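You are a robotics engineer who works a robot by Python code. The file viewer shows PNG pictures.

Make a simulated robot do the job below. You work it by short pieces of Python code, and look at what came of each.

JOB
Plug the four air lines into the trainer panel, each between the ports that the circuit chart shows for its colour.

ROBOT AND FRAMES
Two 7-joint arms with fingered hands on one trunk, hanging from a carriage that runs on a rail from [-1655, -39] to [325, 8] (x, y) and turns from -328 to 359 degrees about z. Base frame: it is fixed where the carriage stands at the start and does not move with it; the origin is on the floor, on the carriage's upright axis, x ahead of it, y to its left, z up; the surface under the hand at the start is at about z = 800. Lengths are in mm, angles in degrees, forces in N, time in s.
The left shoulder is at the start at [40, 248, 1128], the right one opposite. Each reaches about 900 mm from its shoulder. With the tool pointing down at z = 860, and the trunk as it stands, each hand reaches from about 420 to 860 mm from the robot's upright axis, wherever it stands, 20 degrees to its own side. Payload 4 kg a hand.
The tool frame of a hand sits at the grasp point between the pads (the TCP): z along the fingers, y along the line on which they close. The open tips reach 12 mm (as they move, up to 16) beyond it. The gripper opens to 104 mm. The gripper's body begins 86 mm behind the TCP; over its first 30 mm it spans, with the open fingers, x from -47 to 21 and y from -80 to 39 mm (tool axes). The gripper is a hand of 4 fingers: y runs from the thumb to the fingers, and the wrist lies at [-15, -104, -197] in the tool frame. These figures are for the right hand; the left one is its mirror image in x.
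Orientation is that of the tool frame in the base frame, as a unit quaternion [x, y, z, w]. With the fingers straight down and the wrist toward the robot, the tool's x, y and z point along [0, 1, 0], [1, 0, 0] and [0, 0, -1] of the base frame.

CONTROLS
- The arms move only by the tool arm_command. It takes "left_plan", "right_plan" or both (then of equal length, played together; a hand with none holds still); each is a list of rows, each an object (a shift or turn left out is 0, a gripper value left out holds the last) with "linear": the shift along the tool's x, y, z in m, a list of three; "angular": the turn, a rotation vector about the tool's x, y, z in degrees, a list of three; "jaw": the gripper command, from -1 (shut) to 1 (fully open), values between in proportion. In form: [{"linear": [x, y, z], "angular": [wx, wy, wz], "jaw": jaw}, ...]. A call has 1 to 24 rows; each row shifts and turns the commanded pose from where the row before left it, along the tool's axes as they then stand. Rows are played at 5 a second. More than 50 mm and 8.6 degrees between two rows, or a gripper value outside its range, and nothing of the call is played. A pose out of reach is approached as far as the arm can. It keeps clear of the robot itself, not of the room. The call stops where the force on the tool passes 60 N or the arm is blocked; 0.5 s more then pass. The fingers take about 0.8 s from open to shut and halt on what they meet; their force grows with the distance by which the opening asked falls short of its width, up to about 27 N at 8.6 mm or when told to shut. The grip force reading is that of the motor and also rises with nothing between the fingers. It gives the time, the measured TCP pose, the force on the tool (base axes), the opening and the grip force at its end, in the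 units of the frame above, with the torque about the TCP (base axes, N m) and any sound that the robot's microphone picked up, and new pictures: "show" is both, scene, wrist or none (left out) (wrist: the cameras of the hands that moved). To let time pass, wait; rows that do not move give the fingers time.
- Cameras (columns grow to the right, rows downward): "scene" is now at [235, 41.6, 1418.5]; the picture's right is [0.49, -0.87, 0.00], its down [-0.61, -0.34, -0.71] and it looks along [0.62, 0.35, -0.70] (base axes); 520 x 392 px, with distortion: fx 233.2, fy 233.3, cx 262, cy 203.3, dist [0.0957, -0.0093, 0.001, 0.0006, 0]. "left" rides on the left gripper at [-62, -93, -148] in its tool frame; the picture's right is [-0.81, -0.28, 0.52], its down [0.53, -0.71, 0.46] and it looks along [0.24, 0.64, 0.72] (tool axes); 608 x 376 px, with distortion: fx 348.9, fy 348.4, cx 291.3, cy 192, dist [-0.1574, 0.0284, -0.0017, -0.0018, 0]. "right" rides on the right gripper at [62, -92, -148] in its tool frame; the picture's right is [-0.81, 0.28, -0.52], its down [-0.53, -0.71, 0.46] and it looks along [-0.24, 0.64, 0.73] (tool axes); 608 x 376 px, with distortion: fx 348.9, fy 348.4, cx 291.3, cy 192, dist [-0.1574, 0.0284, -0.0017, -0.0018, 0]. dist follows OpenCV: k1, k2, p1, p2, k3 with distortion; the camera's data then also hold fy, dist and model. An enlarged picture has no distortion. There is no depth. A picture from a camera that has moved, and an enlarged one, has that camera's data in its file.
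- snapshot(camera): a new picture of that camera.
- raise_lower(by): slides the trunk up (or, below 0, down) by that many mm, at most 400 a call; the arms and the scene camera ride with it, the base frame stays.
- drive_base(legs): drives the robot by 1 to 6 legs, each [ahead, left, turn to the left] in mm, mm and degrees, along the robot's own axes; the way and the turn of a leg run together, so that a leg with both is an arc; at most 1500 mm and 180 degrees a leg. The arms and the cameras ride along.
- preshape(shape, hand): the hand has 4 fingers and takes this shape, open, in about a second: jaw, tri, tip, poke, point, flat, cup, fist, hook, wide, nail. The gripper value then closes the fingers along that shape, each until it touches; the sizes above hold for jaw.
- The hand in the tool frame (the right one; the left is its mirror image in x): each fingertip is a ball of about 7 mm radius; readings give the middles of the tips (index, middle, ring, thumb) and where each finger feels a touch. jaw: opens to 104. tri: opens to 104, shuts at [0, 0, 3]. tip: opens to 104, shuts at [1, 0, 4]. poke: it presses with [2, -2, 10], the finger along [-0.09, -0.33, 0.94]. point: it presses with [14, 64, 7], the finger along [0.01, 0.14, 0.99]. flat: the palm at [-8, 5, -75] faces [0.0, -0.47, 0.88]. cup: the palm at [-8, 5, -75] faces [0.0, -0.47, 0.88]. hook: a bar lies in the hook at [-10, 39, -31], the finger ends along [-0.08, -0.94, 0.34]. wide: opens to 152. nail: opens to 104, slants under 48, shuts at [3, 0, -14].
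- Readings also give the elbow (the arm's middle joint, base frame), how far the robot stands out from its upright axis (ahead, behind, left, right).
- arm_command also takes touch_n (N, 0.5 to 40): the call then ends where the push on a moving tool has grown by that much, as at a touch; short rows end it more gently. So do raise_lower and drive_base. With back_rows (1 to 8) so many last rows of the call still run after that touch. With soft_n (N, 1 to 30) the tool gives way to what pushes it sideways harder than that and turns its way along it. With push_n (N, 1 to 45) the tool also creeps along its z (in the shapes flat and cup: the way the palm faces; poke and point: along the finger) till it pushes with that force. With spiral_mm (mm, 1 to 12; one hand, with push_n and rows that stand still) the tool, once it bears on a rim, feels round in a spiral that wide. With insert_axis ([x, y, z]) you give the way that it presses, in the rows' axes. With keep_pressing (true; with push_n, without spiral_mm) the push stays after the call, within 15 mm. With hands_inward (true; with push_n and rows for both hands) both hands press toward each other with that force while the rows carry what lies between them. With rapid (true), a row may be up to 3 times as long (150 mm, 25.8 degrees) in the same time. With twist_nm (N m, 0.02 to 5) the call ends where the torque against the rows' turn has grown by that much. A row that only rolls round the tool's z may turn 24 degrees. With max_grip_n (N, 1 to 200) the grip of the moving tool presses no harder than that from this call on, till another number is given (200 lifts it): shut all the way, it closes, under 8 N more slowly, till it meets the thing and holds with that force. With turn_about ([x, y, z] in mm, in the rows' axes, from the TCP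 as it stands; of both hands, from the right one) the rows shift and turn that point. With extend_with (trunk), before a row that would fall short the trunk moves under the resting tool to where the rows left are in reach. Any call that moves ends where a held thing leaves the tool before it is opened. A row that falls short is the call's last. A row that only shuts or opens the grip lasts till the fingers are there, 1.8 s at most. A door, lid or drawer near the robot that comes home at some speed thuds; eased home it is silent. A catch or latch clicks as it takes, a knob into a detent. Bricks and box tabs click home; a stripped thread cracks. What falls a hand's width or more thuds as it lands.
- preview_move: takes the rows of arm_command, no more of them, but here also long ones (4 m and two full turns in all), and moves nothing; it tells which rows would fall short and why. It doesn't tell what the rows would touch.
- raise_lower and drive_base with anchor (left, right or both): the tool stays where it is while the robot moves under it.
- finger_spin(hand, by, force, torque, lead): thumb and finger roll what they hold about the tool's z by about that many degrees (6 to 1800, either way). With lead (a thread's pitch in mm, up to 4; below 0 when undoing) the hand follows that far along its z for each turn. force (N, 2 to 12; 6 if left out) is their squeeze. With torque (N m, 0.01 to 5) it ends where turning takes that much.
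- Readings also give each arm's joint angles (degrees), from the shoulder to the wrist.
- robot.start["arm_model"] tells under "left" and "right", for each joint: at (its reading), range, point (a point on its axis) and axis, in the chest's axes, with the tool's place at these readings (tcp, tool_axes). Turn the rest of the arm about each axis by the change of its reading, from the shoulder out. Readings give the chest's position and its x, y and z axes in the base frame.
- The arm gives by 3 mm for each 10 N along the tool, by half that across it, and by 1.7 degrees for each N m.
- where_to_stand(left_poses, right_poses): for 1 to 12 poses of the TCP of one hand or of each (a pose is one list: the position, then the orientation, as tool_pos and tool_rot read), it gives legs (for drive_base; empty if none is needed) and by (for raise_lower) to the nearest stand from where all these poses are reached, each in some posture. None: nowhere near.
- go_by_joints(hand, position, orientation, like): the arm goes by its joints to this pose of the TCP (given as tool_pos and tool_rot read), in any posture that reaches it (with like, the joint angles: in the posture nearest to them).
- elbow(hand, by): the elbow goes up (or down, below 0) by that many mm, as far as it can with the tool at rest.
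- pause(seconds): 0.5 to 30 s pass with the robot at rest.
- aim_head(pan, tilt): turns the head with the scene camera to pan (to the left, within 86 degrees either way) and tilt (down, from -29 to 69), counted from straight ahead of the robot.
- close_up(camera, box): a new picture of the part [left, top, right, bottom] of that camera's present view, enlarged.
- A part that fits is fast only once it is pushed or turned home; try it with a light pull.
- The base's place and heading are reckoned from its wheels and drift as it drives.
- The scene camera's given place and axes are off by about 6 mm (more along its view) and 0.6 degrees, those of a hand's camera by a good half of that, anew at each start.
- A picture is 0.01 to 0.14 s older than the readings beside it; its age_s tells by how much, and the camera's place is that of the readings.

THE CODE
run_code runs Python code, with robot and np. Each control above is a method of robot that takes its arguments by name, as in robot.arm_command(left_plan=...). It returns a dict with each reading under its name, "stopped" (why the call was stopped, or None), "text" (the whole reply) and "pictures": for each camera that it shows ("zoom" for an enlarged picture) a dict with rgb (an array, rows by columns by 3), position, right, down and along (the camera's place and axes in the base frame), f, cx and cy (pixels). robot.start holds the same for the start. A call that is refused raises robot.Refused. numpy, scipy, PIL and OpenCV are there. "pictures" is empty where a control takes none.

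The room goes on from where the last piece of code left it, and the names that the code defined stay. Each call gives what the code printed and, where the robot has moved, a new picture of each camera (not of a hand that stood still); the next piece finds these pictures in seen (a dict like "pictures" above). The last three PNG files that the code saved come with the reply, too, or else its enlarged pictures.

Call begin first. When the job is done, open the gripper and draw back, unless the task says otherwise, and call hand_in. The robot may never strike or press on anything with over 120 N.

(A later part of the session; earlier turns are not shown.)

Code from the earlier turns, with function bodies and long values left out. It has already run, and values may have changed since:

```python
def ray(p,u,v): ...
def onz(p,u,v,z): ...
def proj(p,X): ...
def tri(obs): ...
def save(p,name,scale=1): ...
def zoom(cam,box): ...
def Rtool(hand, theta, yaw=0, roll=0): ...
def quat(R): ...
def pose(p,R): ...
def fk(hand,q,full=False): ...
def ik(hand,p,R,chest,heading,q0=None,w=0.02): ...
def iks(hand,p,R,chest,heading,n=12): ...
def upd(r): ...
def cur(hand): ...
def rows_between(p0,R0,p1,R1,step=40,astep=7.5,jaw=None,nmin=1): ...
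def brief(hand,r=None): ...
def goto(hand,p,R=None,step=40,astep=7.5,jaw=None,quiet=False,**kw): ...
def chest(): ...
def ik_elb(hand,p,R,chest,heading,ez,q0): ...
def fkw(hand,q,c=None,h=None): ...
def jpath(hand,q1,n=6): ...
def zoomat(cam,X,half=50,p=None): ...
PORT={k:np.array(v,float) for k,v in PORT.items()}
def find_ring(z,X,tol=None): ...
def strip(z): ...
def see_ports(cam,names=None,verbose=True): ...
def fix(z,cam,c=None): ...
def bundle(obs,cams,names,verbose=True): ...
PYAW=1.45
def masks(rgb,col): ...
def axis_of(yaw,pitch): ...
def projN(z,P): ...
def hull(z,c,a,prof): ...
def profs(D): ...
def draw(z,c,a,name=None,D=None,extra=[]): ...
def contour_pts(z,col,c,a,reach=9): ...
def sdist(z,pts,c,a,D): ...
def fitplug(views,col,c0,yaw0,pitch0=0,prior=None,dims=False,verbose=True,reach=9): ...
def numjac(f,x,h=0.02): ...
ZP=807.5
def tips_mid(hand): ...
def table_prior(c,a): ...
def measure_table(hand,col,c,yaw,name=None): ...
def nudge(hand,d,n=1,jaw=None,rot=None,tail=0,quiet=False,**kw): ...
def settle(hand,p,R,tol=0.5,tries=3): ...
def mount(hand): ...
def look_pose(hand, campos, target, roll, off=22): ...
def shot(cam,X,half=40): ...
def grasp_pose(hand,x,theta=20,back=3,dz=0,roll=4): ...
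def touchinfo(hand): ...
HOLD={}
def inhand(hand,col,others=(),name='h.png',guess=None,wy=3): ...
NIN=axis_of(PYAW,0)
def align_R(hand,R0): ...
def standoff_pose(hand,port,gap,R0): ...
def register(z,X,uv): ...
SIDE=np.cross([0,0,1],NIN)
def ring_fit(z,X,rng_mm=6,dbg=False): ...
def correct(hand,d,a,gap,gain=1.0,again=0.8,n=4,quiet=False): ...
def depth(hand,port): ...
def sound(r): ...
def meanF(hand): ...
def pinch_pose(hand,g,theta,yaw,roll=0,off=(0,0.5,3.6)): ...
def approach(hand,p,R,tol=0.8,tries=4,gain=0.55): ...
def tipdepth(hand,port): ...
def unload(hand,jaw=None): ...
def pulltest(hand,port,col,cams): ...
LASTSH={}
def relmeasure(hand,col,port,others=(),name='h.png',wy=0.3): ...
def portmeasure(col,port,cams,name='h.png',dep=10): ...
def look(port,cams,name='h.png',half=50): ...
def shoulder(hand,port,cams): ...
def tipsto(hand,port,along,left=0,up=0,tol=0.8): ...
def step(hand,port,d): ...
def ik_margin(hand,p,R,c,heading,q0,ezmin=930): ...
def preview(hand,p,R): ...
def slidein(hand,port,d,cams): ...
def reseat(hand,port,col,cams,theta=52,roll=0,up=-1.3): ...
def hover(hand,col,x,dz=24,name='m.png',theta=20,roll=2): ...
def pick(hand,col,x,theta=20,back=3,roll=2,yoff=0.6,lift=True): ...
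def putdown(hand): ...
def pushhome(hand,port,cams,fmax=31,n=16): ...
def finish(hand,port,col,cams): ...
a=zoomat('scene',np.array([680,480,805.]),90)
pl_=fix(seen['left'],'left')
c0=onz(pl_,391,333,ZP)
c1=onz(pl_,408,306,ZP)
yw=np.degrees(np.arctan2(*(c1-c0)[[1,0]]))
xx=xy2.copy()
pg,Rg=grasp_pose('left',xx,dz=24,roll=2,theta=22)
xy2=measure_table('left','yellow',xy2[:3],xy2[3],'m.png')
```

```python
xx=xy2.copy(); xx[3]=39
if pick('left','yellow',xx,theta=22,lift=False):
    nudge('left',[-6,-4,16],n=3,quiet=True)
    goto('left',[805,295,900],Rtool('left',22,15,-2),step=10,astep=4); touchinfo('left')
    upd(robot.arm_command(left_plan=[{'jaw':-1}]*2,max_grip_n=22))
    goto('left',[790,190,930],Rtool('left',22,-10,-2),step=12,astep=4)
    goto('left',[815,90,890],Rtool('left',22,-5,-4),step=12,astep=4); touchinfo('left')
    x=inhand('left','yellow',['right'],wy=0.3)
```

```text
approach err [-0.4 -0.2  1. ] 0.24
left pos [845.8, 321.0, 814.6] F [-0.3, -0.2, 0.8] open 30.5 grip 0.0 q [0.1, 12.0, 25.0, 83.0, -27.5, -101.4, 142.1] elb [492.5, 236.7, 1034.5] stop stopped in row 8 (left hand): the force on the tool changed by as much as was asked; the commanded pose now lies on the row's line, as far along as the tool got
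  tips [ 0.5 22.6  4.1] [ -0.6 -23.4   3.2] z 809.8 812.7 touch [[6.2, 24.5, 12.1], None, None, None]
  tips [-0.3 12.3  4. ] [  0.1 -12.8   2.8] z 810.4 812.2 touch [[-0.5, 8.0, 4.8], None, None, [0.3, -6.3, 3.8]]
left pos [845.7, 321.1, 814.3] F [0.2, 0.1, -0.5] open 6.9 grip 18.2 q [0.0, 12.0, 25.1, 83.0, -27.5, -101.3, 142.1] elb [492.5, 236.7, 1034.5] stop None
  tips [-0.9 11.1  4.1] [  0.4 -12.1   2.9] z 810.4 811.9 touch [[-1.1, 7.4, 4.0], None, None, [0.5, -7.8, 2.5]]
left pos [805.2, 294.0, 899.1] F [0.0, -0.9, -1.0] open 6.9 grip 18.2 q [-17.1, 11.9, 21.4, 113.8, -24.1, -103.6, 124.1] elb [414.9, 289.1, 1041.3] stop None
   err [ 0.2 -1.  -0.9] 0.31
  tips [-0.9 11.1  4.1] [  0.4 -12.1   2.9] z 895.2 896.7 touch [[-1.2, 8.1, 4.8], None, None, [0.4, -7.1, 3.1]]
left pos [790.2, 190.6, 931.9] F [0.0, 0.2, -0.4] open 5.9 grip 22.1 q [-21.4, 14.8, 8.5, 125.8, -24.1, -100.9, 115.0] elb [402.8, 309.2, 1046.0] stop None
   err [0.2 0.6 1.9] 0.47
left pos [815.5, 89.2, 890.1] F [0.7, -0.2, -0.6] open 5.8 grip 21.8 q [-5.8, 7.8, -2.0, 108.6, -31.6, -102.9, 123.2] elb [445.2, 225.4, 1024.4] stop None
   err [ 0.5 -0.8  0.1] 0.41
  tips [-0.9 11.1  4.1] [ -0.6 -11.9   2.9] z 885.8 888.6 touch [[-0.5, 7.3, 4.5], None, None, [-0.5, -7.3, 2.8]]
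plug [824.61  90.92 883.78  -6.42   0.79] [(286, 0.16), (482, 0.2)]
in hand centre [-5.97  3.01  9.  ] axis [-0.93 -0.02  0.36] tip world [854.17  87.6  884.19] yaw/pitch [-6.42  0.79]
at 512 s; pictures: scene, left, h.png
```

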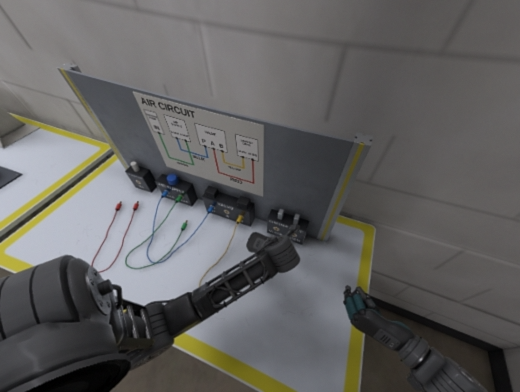

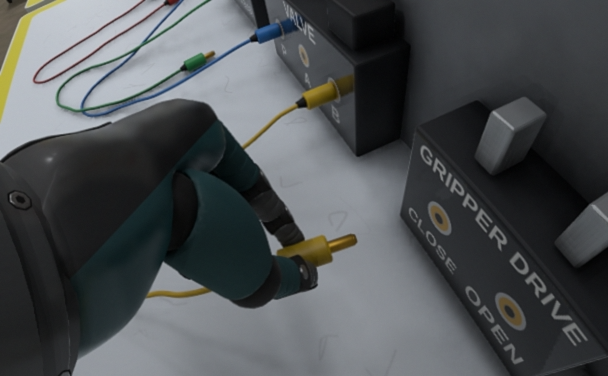

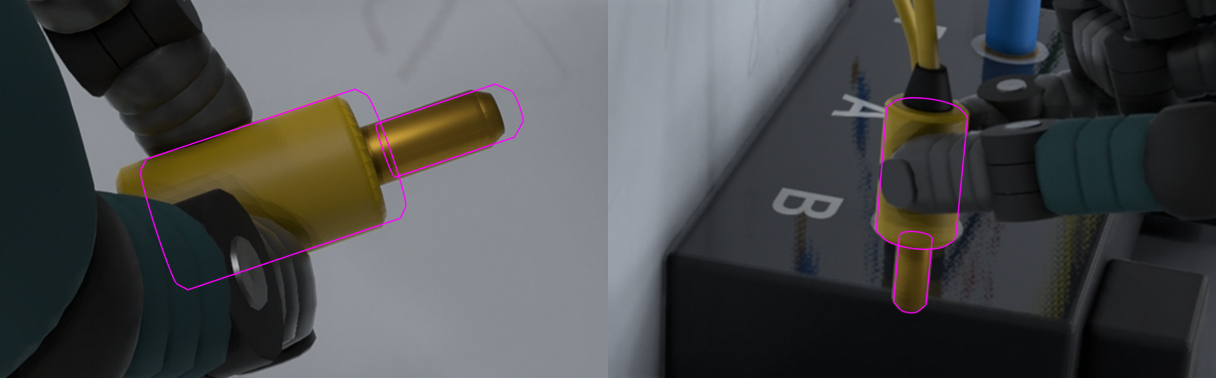

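```python
HOLD['left']=(np.array([-3.8,1.2,6.5]),HOLD['left'][1])
p,R=standoff_pose('left','CL',32,Rtool('left',22,PYAW,-4))
goto('left',p,R,step=10,astep=4); upd(robot.pause(seconds=0.5))
d,a=relmeasure('left','yellow','CL',['right'])
```

```text
left pos [846.5, 84.5, 857.0] F [-0.4, 0.0, 0.0] open 5.8 grip 21.8 q [2.1, 5.3, 0.0, 94.9, -33.3, -101.8, 129.0] elb [477.2, 189.4, 1028.6] stop None
   err [ 0.6  1.3 -0.3] 0.24
left shift [ 0.38 -1.88 -0.82]
right shift [-0.8  -0.39 -3.8 ]
plug [852.29  84.28 848.11   0.75   0.12] [(481, 0.13), (403, 0.9)]
tip-port: along -31.4 left -0.5 up -4.3 | yaw err -0.7 pitch 0.1 hold (array([-2.45,  0.38, 10.48]), array([-0.93, -0.03,  0.36]))
at 514 s; pictures: scene, left, h.png
```

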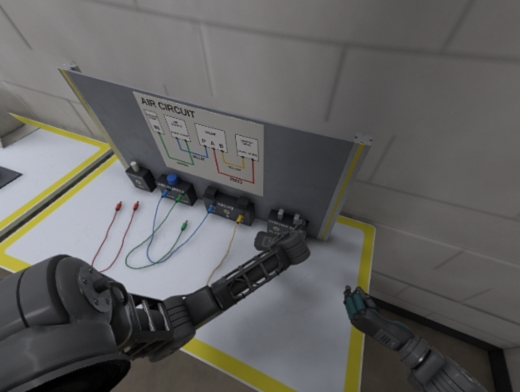

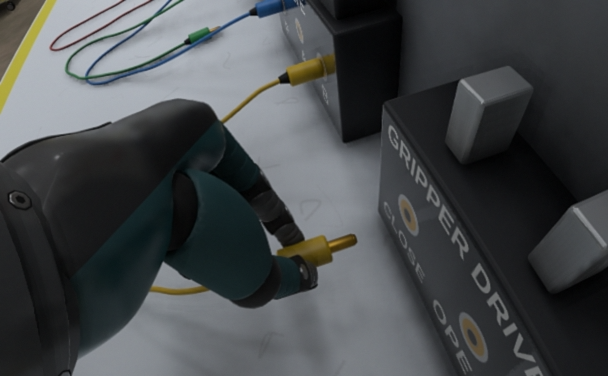

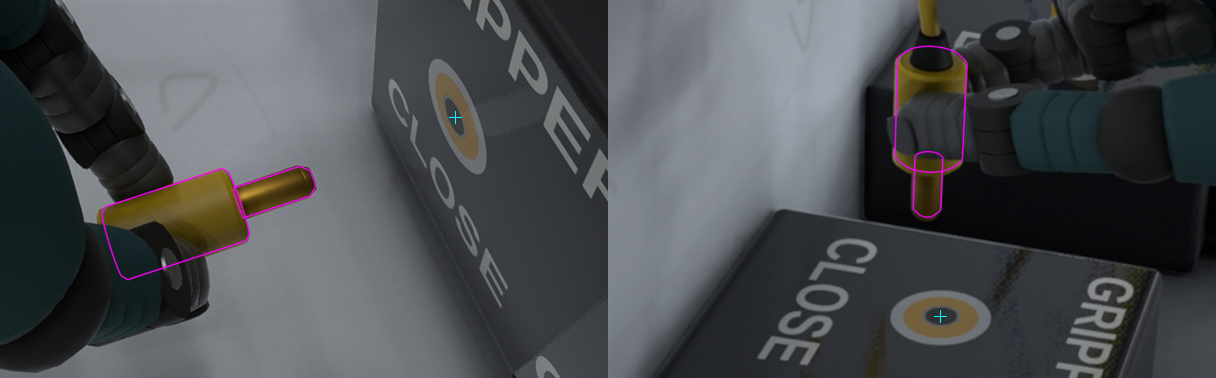

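```python
print(PORT)
dP=np.array([0.5,0.3,3.2])
PORT['CL']=PORT['CL']+dP; PORT['OP']=PORT['OP']+dP; PORT['A'][2]=855.5
LASTSH.pop(('left','CL'),None); LASTSH.pop(('right','CL'),None)
HOLD['left']=(np.array([-3.5,0.8,7.3]),HOLD['left'][1])
correct('left',d,a,22,gain=0.9)
d,a=relmeasure('left','yellow','CL',['right'],name='h2.png')
correct('left',d,a,9,gain=0.8)
d,a=relmeasure('left','yellow','CL',['right'])
```

```text
{'IN': array([896.97, 731.53, 857.12]), '6': array([900.91, 587.5 , 856.94]), '4': array([902.65, 517.56, 856.43]), 'P': array([906.61, 367.52, 854.97]), 'A': array([908.26, 302.16, 854.44]), 'B': array([909.76, 236.89, 853.6 ]), 'CL': array([913.43,  85.96, 852.52]), 'OP': array([915.23,  15.96, 852.52])}
left pos [855.5, 84.3, 860.5] F [0.7, 0.0, 0.7] open 5.8 grip 22.5 q [3.6, 6.1, -0.1, 93.8, -32.6, -102.4, 129.0] elb [485.4, 185.1, 1030.9] stop None
left shift [ 2.4  -1.75 -0.19]
right shift [-0.31  0.03 -0.72]
plug [861.91  84.18 854.99   1.84  -0.2 ] [(267, 0.13), (431, 0.52)]
tip-port: along -22.3 left -0.6 up -0.8 | yaw err 0.4 pitch -0.2 hold (array([-3.97, -0.1 ,  7.46]), array([-0.93, -0.02,  0.36]))
left pos [869.4, 83.7, 860.9] F [0.7, -0.2, -0.7] open 5.8 grip 21.8 q [5.5, 6.5, 0.6, 91.7, -32.3, -101.8, 128.5] elb [495.9, 185.4, 1031.6] stop None
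left shift [ 2.51 -2.07 -0.51]
right shift [-0.33  0.1  -0.54]
plug [875.54  84.99 856.26   1.94  -0.34] [(331, 0.16), (443, 0.54)]
tip-port: along -8.7 left -0.0 up 0.4 | yaw err 0.5 pitch -0.3 hold (array([-4.14,  1.26,  6.5 ]), array([-0.93, -0.02,  0.37]))
at 516 s; pictures: scene, left, h2.png, h.png
```

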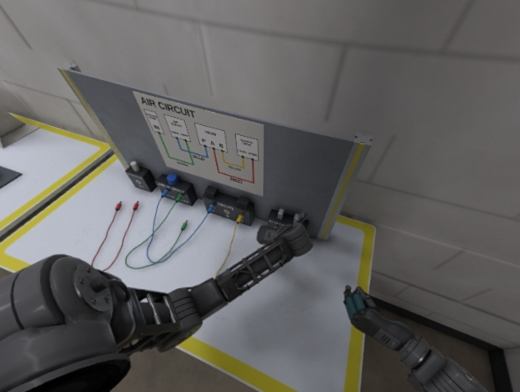

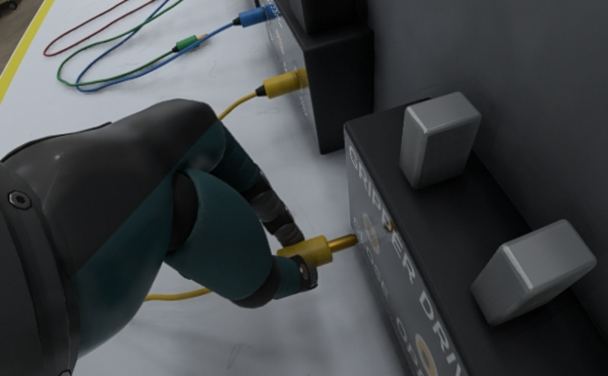

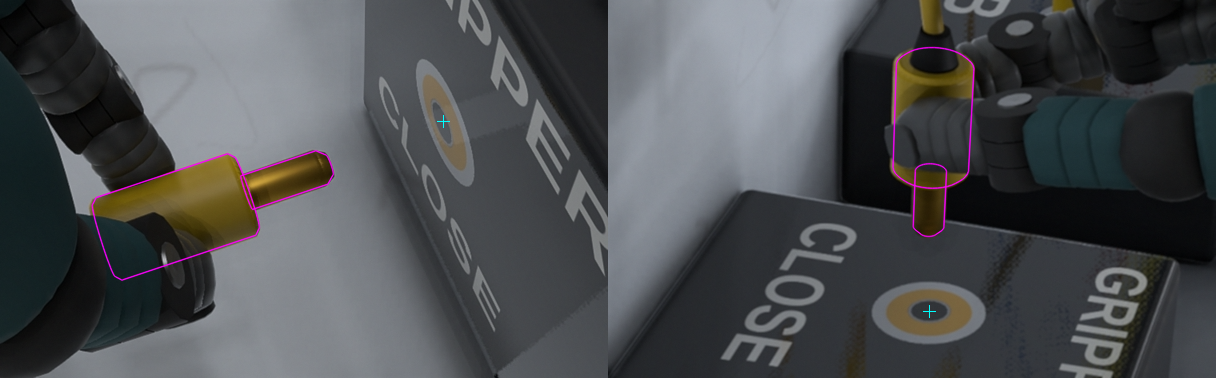

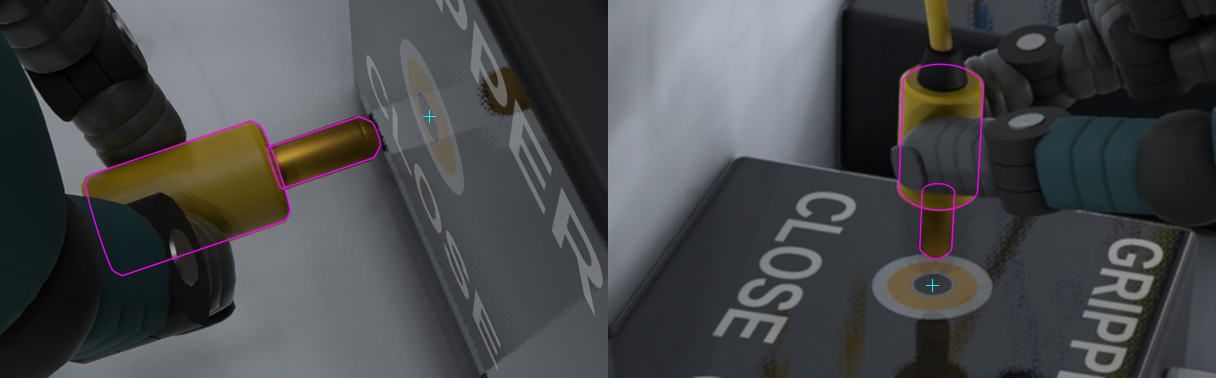

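```python
slidein('left','CL',d,['left','right'])
p,R=pinch_pose('left',PORT['CL']-NIN*41,52,PYAW); print(preview('left',p,R)[:200])
```

```text
first [1.71 2.5  0.86] [0.2, 0.5, 0.8] stopped in row 8 (left hand): the force on the tool changed by as much as was asked; the commanded pose now lies on the row's line, as far along as the tool got
  tips [-0.9 11.1  4.1] [  0.6 -11.9   3.3] z 857.2 858.9 touch [[-1.0, 6.3, 3.9], None, None, [0.2, -7.4, 2.4]]
every row is in reach
left fingertips at the last pose, as now bent (base frame): [[874.0, 95.0, 855.0], [819.0, 81.0, 887.0], [804.0, 78.0, 877.0], [873.0, 72.0, 855.0]]
at 520 s; pictures: scene, left, h.png
```

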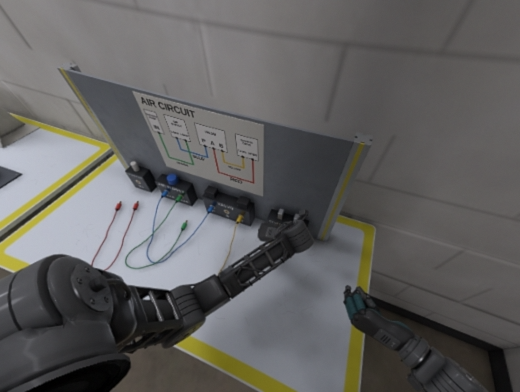

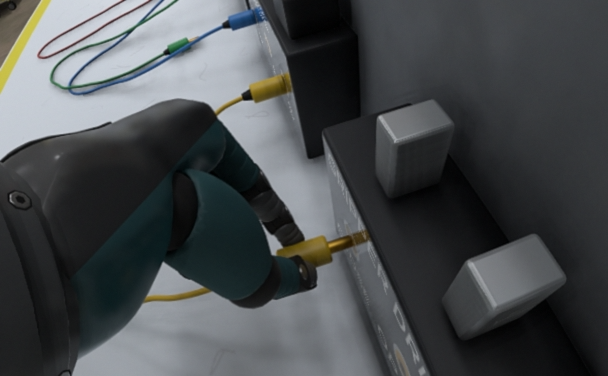

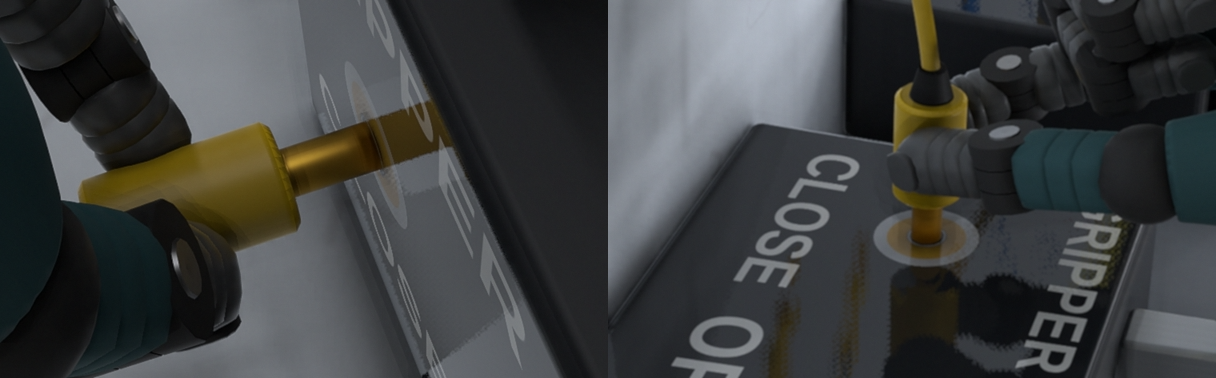

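```python
r=nudge('left',-SIDE*1.3+NIN*1,n=2,tail=2,quiet=True); print(depth('left','CL'),r['left_mean force'])
r=nudge('left',NIN*8,n=8,touch_n=6,quiet=True); dd=depth('left','CL'); print(dd,r['left_force'],r['stopped'])
if dd[0]>4:
    r=nudge('left',NIN*11,n=11,touch_n=11,quiet=True); print(depth('left','CL'),r['left_force'],r['stopped'],sound(r))
look('CL',['left','right'])
```

```text
[2.68 1.37 0.26] [-0.21, 0.38, 0.27]
[ 4.69  1.74 -1.33] [-3.5, 0.9, 1.6] stopped in row 8 (left hand): the force on the tool changed by as much as was asked; the commanded pose now lies on the row's line, as far along as the tool got
[ 6.84  0.58 -1.88] [-7.6, 1.7, 3.1] stopped in row 10 (left hand): the force on the tool changed by as much as was asked; the commanded pose now lies on the row's line, as far along as the tool got []
at 525 s; pictures: scene, left, h.png
```

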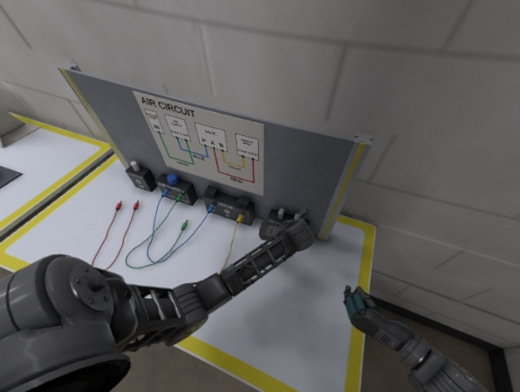

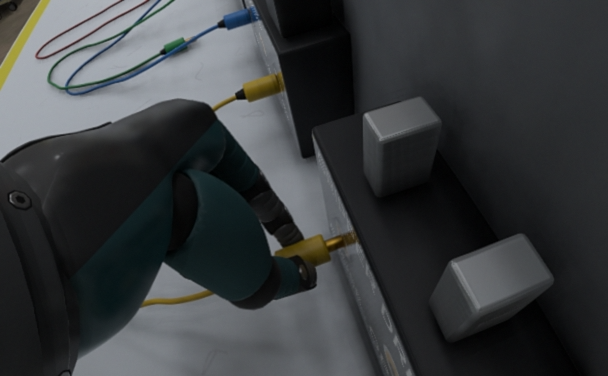

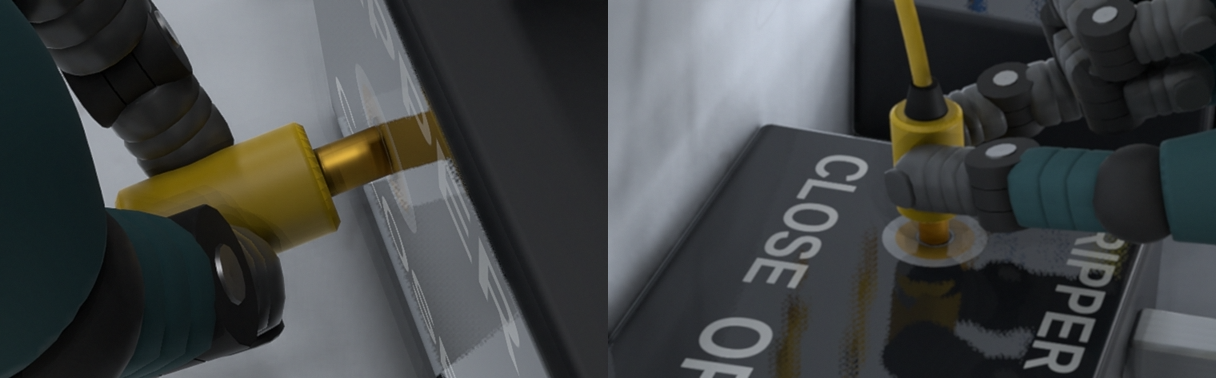

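```python
def easein(hand,port,target=10.5,fmax=13,n=10):
    F=meanF(hand)
    for i in range(n):
        lat=F-NIN*(F@NIN); corr=np.clip(lat*0.5,-1.3,1.3)*(np.abs(lat)>0.7)
        fw=1.5 if F@NIN>-fmax+3 else 0.3
        r=nudge(hand,NIN*fw+corr,n=1,tail=3,quiet=True); F=np.array(r[hand+'_mean force']); dd=depth(hand,port)
        print(dd,F,sound(r))
        if dd[0]>target or sound(r) or F@NIN<-fmax-2: break
easein('left','CL')
look('CL',['left','right'])
```

```text
[ 6.54  0.48 -1.38] [-6.45  0.8   1.31] []
[10.07  1.68 -0.88] [-5.76  0.23  1.11] []
[ 8.77  1.76 -0.77] [-8.43  0.27  1.67] []
[11.97  2.06 -0.83] [-8.91 -0.22  0.71] []
at 529 s; pictures: scene, left, h.png
```

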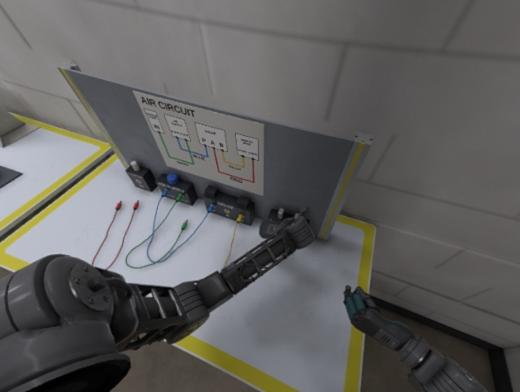

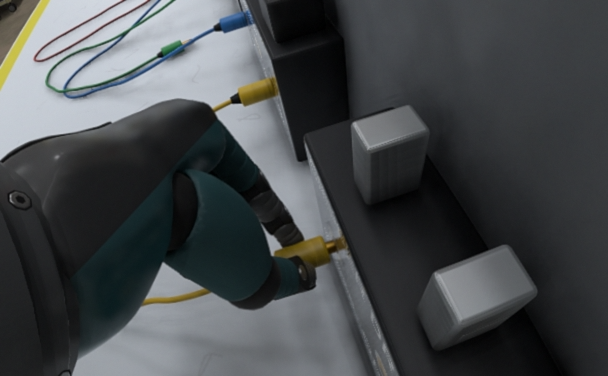

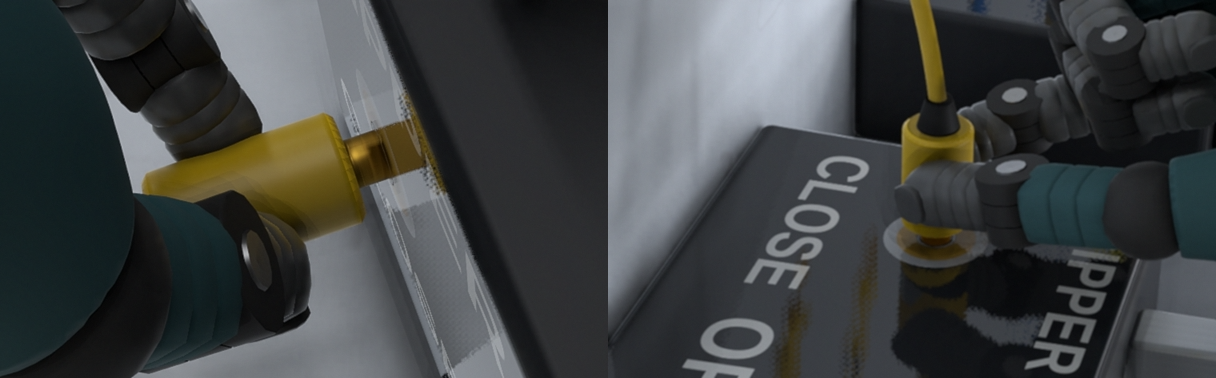

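```python
upd(robot.arm_command(left_plan=[{'jaw':-1}]*2,max_grip_n=27))
easein('left','CL',target=19,fmax=19,n=10); touchinfo('left')
look('CL',['left','right'])
```

```text
[12.27  2.24  0.07] [-11.42   0.44   1.23] []
[11.75  1.55  0.07] [-10.59   0.27   0.54] []
[12.14  1.44  0.3 ] [-12.83   0.13  -0.01] []
[13.87  2.7   0.8 ] [-11.83  -0.18  -0.96] []
[17.24  0.91 -0.13] [-11.76   0.24   0.44] [('heard', 'snap')]
  tips [-0.9 11.1  4.1] [  0.3 -11.8   3. ] z 856.5 858.6 touch [[-0.7, 7.9, 4.1], None, None, [0.3, -7.1, 3.4]]
at 535 s; pictures: scene, left, h.png
```

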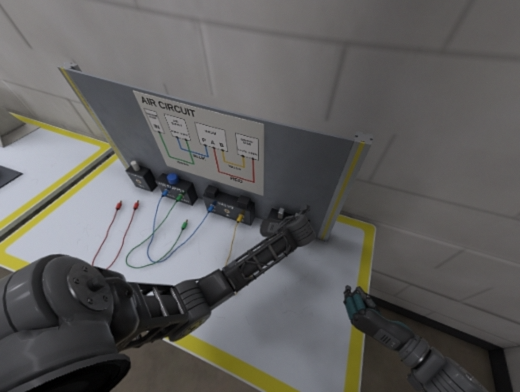

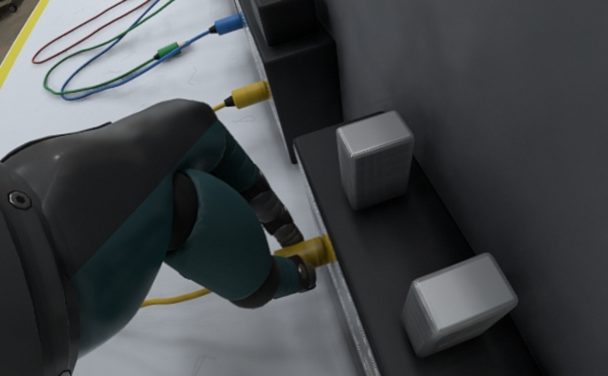

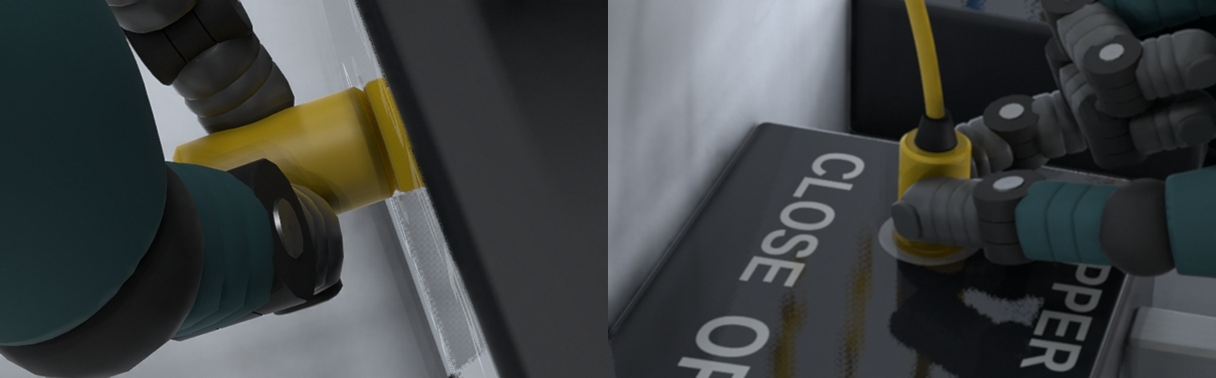

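```python
def pull_release(hand,port):
    F=meanF(hand); n=0
    for i in range(14):
        lat=F-NIN*(F@NIN); corr=np.clip(lat*0.4,-1,1)*(np.abs(lat)>0.8)
        r=nudge(hand,-NIN*(2.5 if F@NIN<-3 else 1.2)+corr,n=1,tail=3,quiet=True); F=np.array(r[hand+'_mean force'])
        print('  ',depth(hand,port),F,sound(r))
        if F@NIN>3.5: break
    nudge(hand,NIN*2,n=1,quiet=True)
    upd(robot.arm_command(**{hand+'_plan':[{'jaw':-0.42}]*3}))
    nudge(hand,-NIN*30+[0,0,35],n=4,tail=1)
pull_release('left','CL'); look('CL',['left','right'])
nudge('left',[-20,0,50],n=2)
goto('left',[790,400,1000],Rtool('left',25,0,-2))
goto('left',[780,660,960],Rtool('left',25,10,-2))
a=zoomat('scene',np.array([720,300,805.]),110); save(a,'m.png',1.5)
```

```text
[16.84  1.03 -0.03] [-8.65 -0.12 -0.16] []
   [16.39  1.81  0.33] [-4.35  0.29 -2.74] []
   [15.9   1.87  0.47] [-1.25  0.14 -2.42] []
   [15.12  2.29  0.54] [ 0.81  0.12 -1.99] []
   [14.92  2.3   0.44] [ 2.61 -0.53 -1.15] []
   [14.83  2.3   0.61] [ 4.54 -0.34 -1.4 ] []
left pos [862.3, 85.4, 895.6] F [0.3, -0.3, -1.2] open 31.3 grip 0.2 q [5.1, 6.0, 1.2, 97.7, -33.7, -106.1, 124.8] elb [490.5, 182.2, 1032.2] stop None
left pos [842.1, 85.0, 945.1] F [0.1, -0.1, 0.4] open 31.3 grip 0.0 q [4.2, 6.6, 0.0, 107.3, -34.6, -114.0, 120.8] elb [491.6, 187.0, 1034.9] stop None
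left pos [793.0, 401.5, 999.4] F [-0.4, -0.5, -1.2] open 31.3 grip 0.1 q [-31.3, 13.3, 45.1, 129.8, -6.0, -93.0, 100.6] elb [357.8, 348.0, 1076.2] stop None
   err [ 3.   1.5 -0.6] 0.16
left pos [779.1, 660.4, 961.7] F [1.0, 0.2, 0.8] open 31.3 grip 0.1 q [-35.0, 22.8, 68.3, 95.4, 9.3, -71.1, 90.0] elb [380.1, 403.0, 1109.5] stop None
   err [-0.9  0.4  1.7] 0.66
at 549 s; pictures: scene, left, h.png, m.png
```

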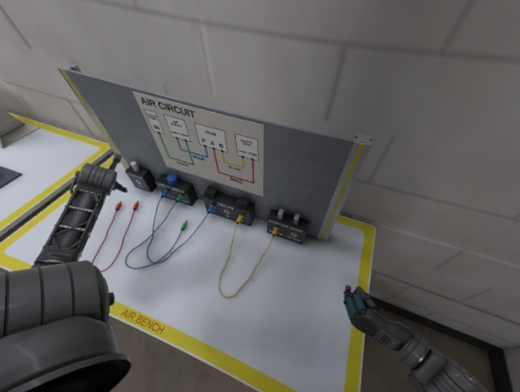

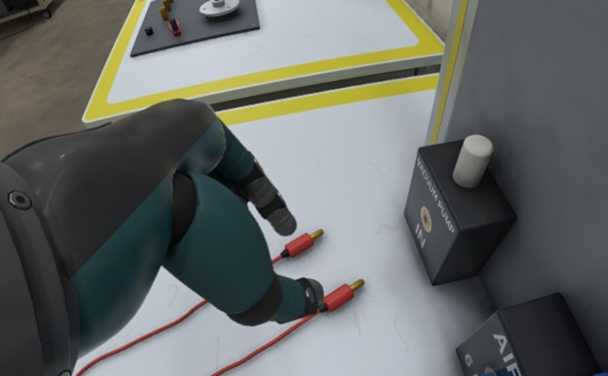

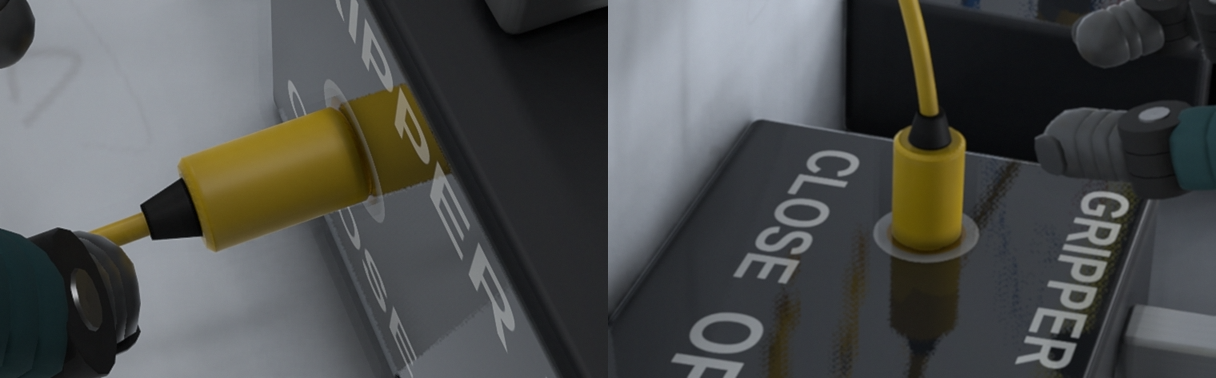

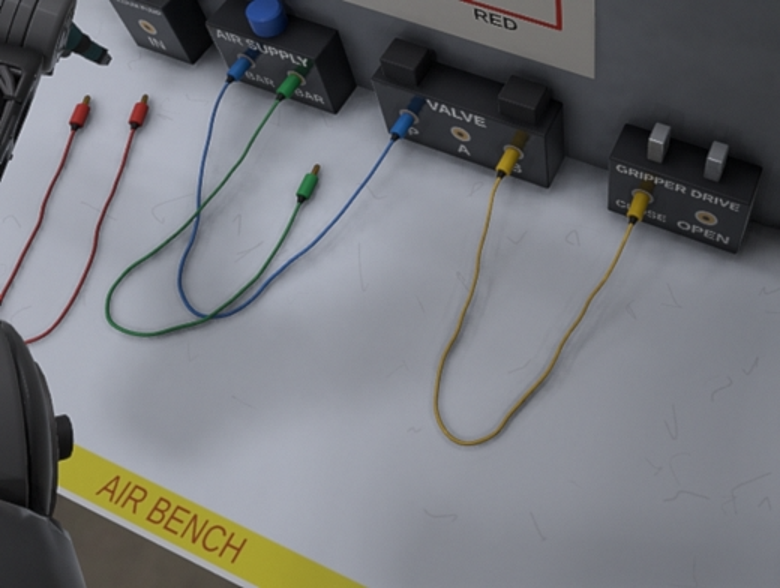

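```python
see_ports('left',['IN'])
pl_=fix(seen['left'],'left')
c0=onz(pl_,339,297,ZP); c1=onz(pl_,362,282,ZP); yw=np.degrees(np.arctan2(*(c1-c0)[[1,0]])); print(c0,yw)
xr2=measure_table('left','red',c0,yw)
c0=onz(pl_,299,246,ZP); c1=onz(pl_,322,232,ZP); yw=np.degrees(np.arctan2(*(c1-c0)[[1,0]])); print(c0,yw)
xr1=measure_table('left','red',c0,yw)
p,R=look_pose('right',np.array([620,-170,975.]),[880,302,850],-100); print(preview('right',p,R)[:100]); goto('right',p,R)
xr2=hover('left','red',xr2)
```

```text
left {'IN': np.float64(19.1)}
[807.11 692.34 807.5 ] 23.75875293299367
plug [806.15 691.85 807.49  24.13   0.01] [(471, 0.2)]
[776.88 754.65 807.5 ] 24.591620707263058
plug [777.27 755.58 807.49  24.08   0.  ] [(452, 0.16)]
every row is in reach
right fingertips at the last pose, as now bent (base frame): [[725.0, -9.0, 10
right pos [727.3, -22.8, 1007.4] F [-0.2, -0.2, -1.0] open 12.4 grip 0.1 q [76.1, 5.4, -121.1, 80.5, -136.6, -32.3, 142.7] elb [394.8, -404.1, 1256.7] stop None
   err [-0.3 -0.7 -0.7] 0.26
every row is in reach
left fingertips at the last pose, as now bent (base frame): [[794.0, 712.0, 830.0], [781.0, 678.0, 876.0], [766.0, 668.0, 879.0], [813.0, 
left pos [805.7, 691.8, 833.1] F [0.6, 0.7, -0.8] open 31.3 grip 0.0 q [-17.7, 32.4, 58.4, 60.5, -5.3, -63.8, 103.6] elb [482.1, 386.3, 1096.5] stop None
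   err [ 3.3  1.5 -1.4] 0.31
plug [806.93 692.95 807.5   24.47   0.  ] [(270, 0.12)]
at 553 s; pictures: scene, right, left, m.png
```

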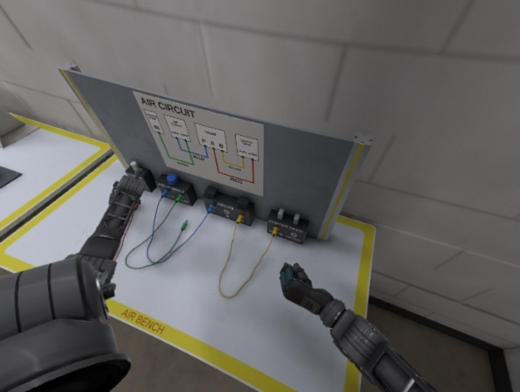

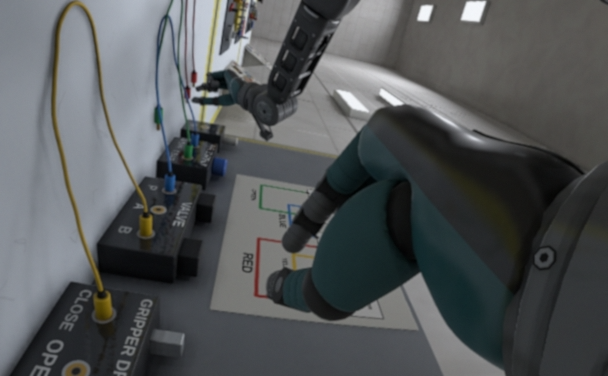

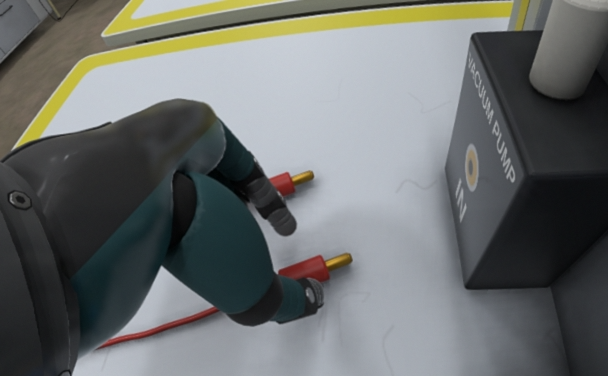

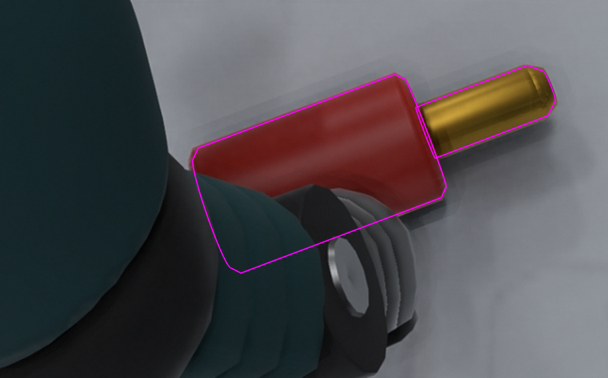

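```python
if pick('left','red',xr2):
    upd(robot.arm_command(left_plan=[{'jaw':-1}]*2,max_grip_n=22))
    goto('left',[770,640,980],Rtool('left',22,5,-2),step=15,astep=4)
    goto('left',[770,480,1010],Rtool('left',22,-10,-2),step=15,astep=4)
    goto('left',[790,320,950],Rtool('left',22,-8,-4),step=15,astep=4); touchinfo('left')
    x=inhand('left','red',['right'],wy=0.3)
    a=zoomat('scene',np.array([720,560,805.]),80); save(a,'m.png',1.5)
```

```text
approach err [-0.6  0.2 -0.1] 0.3
left pos [803.8, 691.3, 812.3] F [0.1, -0.4, 1.2] open 31.2 grip 0.1 q [-17.1, 32.9, 56.2, 56.7, -6.0, -60.9, 106.0] elb [488.0, 382.4, 1100.0] stop stopped in row 10 (left hand): the force on the tool changed by as much as was asked; the commanded pose now lies on the row's line, as far along as the tool got
  tips [-0.3 22.2  3.8] [ -0.2 -22.9   3.7] z 808.2 809.5 touch [[5.5, 23.7, 11.2], None, None, None]
  tips [-1.1 12.1  5. ] [  0.4 -12.5   3.6] z 808.0 809.6 touch [[-0.3, 6.9, 3.7], None, None, [0.0, -7.7, 2.8]]
left pos [803.4, 690.9, 812.4] F [0.6, 0.6, -0.1] open 8.1 grip 18.1 q [-17.1, 32.7, 56.2, 56.9, -6.0, -61.0, 106.0] elb [483.4, 382.2, 1098.3] stop None
  tips [-0.9 10.4  3.6] [  0.7 -12.7   2.9] z 809.0 809.8 touch [[0.1, 6.2, 4.4], None, None, [0.6, -7.6, 2.8]]
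left pos [802.7, 689.9, 860.4] F [0.1, 0.2, -0.5] open 8.3 grip 17.7 q [-20.4, 31.5, 59.7, 67.1, -3.9, -68.4, 102.6] elb [468.4, 391.2, 1100.1] stop None
  tips [-0.9 10.4  3.6] [ -1.5 -12.    3.3] z 857.0 858.1 touch [[-1.3, 6.7, 4.2], None, None, [-0.8, -7.8, 2.7]]
left pos [770.6, 641.1, 978.4] F [0.3, -0.7, 0.1] open 7.4 grip 21.8 q [-36.7, 21.2, 69.7, 100.8, 12.4, -74.4, 84.6] elb [370.4, 399.9, 1109.0] stop None
   err [ 0.6  1.1 -1.6] 0.09
left pos [768.6, 478.9, 1009.1] F [0.2, 0.3, 0.5] open 7.4 grip 21.7 q [-39.9, 12.8, 60.3, 126.9, 11.6, -81.9, 84.5] elb [324.4, 374.7, 1101.0] stop None
   err [-1.4 -1.1 -0.9] 0.27
left pos [790.9, 321.7, 949.8] F [0.4, 0.2, -0.7] open 7.5 grip 22.0 q [-31.2, 12.8, 32.5, 128.8, -9.3, -91.0, 102.9] elb [358.4, 340.8, 1066.5] stop None
   err [ 0.9  1.7 -0.2] 0.26
  tips [-0.9 10.4  3.6] [  0.3 -11.5   3.6] z 946.1 947.2 touch [[-0.7, 6.5, 3.9], None, None, [-0.3, -8.8, 3.1]]
plug [797.39 321.68 946.62 -10.11   2.87] [(275, 0.54), (450, 0.18)]
in hand centre [-4.81  1.12  5.27] axis [-0.94 -0.04  0.33] tip world [826.64 316.46 948.11] yaw/pitch [-10.11   2.87]
at 572 s; pictures: scene, left, h.png, m.png
```

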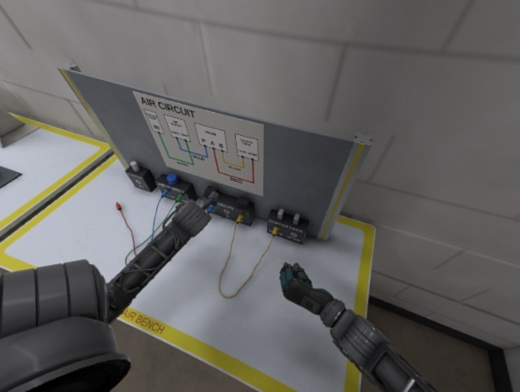

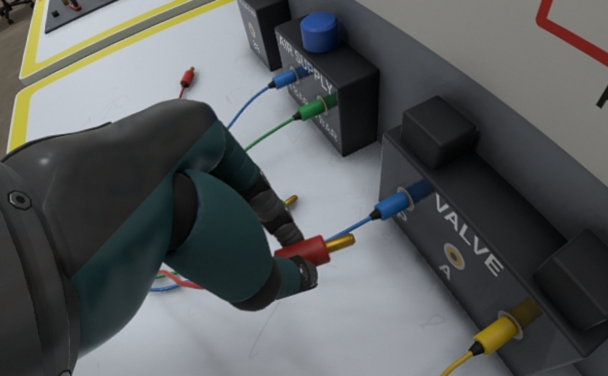

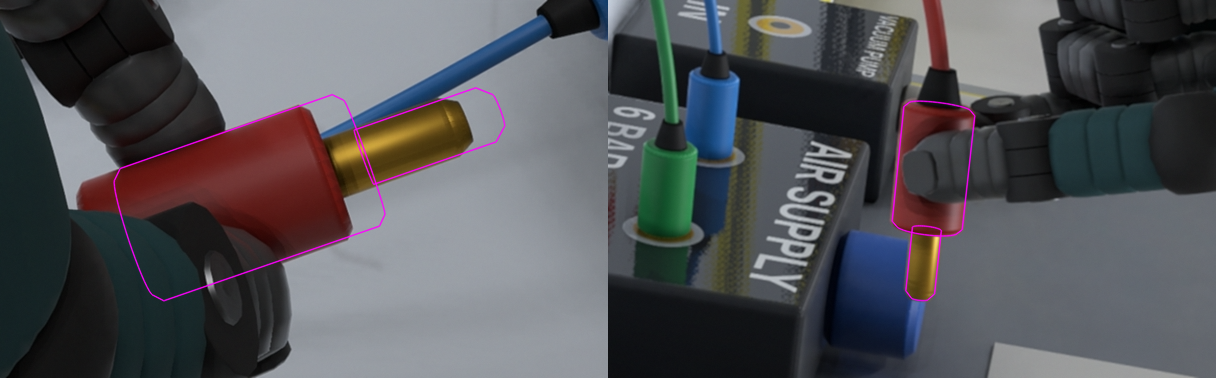

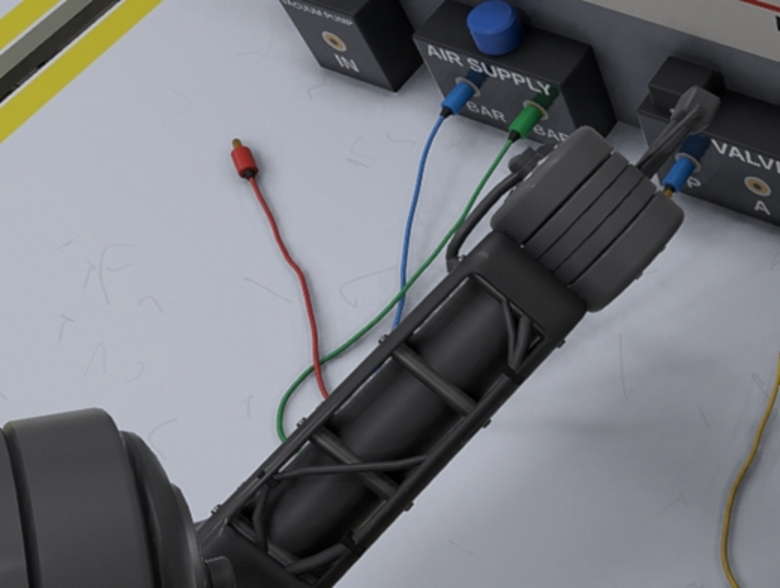

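```python
za=fix(a,'scene'); X=onz(za,318/1.5,364/1.5,805); print(X)
b=zoomat('scene',X,30); c_=zoomat('right',X+[0,-40,0],50)
save(np.hstack([b['rgb'][:378],c_['rgb']]),'m.png')
```

```text
[649.15 560.72 805.  ]
at 572 s; pictures: m.png
```

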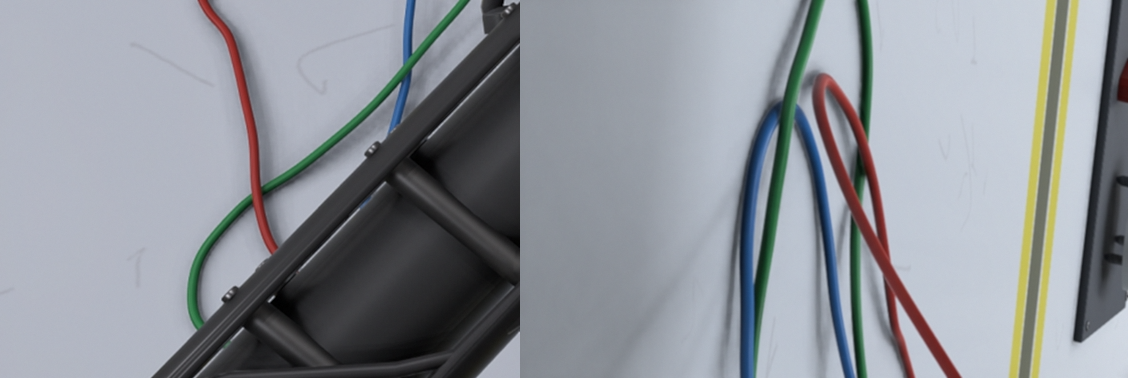

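```python
HOLD['left']=(np.array([-2.2,0.6,5.3]),HOLD['left'][1])
p,R=standoff_pose('left','A',32,Rtool('left',22,PYAW,-3))
goto('left',p,R,step=10,astep=4); upd(robot.pause(seconds=0.5))
d,a=relmeasure('left','red','A',['right'],name='h2.png')
correct('left',d,a,10,gain=0.85)
d,a=relmeasure('left','red','A',['right'])
```

```text
left pos [841.7, 301.1, 859.3] F [-0.3, 0.6, 0.2] open 7.6 grip 22.1 q [-15.1, 13.7, 23.2, 104.9, -20.0, -91.6, 114.4] elb [429.3, 293.4, 1039.1] stop None
   err [-1.1  1.1 -0.5] 0.14
left shift [ 0.81 -0.08  0.19]
right shift [-1.21  0.48 -1.07]
plug [846.09 301.84 855.25   1.17  -0.62] [(483, 0.19), (353, 0.48)]
tip-port: along -32.4 left 1.1 up -0.6 | yaw err -0.3 pitch -0.6 hold (array([-2.79,  0.67,  5.21]), array([-0.94, -0.04,  0.34]))
left pos [863.9, 300.0, 861.4] F [0.2, 0.4, -1.8] open 6.8 grip 22.5 q [-11.3, 15.0, 23.0, 100.9, -20.5, -91.2, 114.3] elb [449.2, 282.8, 1039.3] stop None
left no ring, use [ 0.81 -0.08  0.19]
right shift [-1.17  0.47 -1.03]
plug [870.18 303.3  855.57   1.37   0.03] [(332, 0.44), (405, 0.3)]
tip-port: along -8.3 left 2.1 up 0.1 | yaw err -0.1 pitch 0.0 hold (array([-4.24,  3.1 ,  7.53]), array([-0.94, -0.05,  0.33]))
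at 576 s; pictures: scene, left, h2.png, h.png
```

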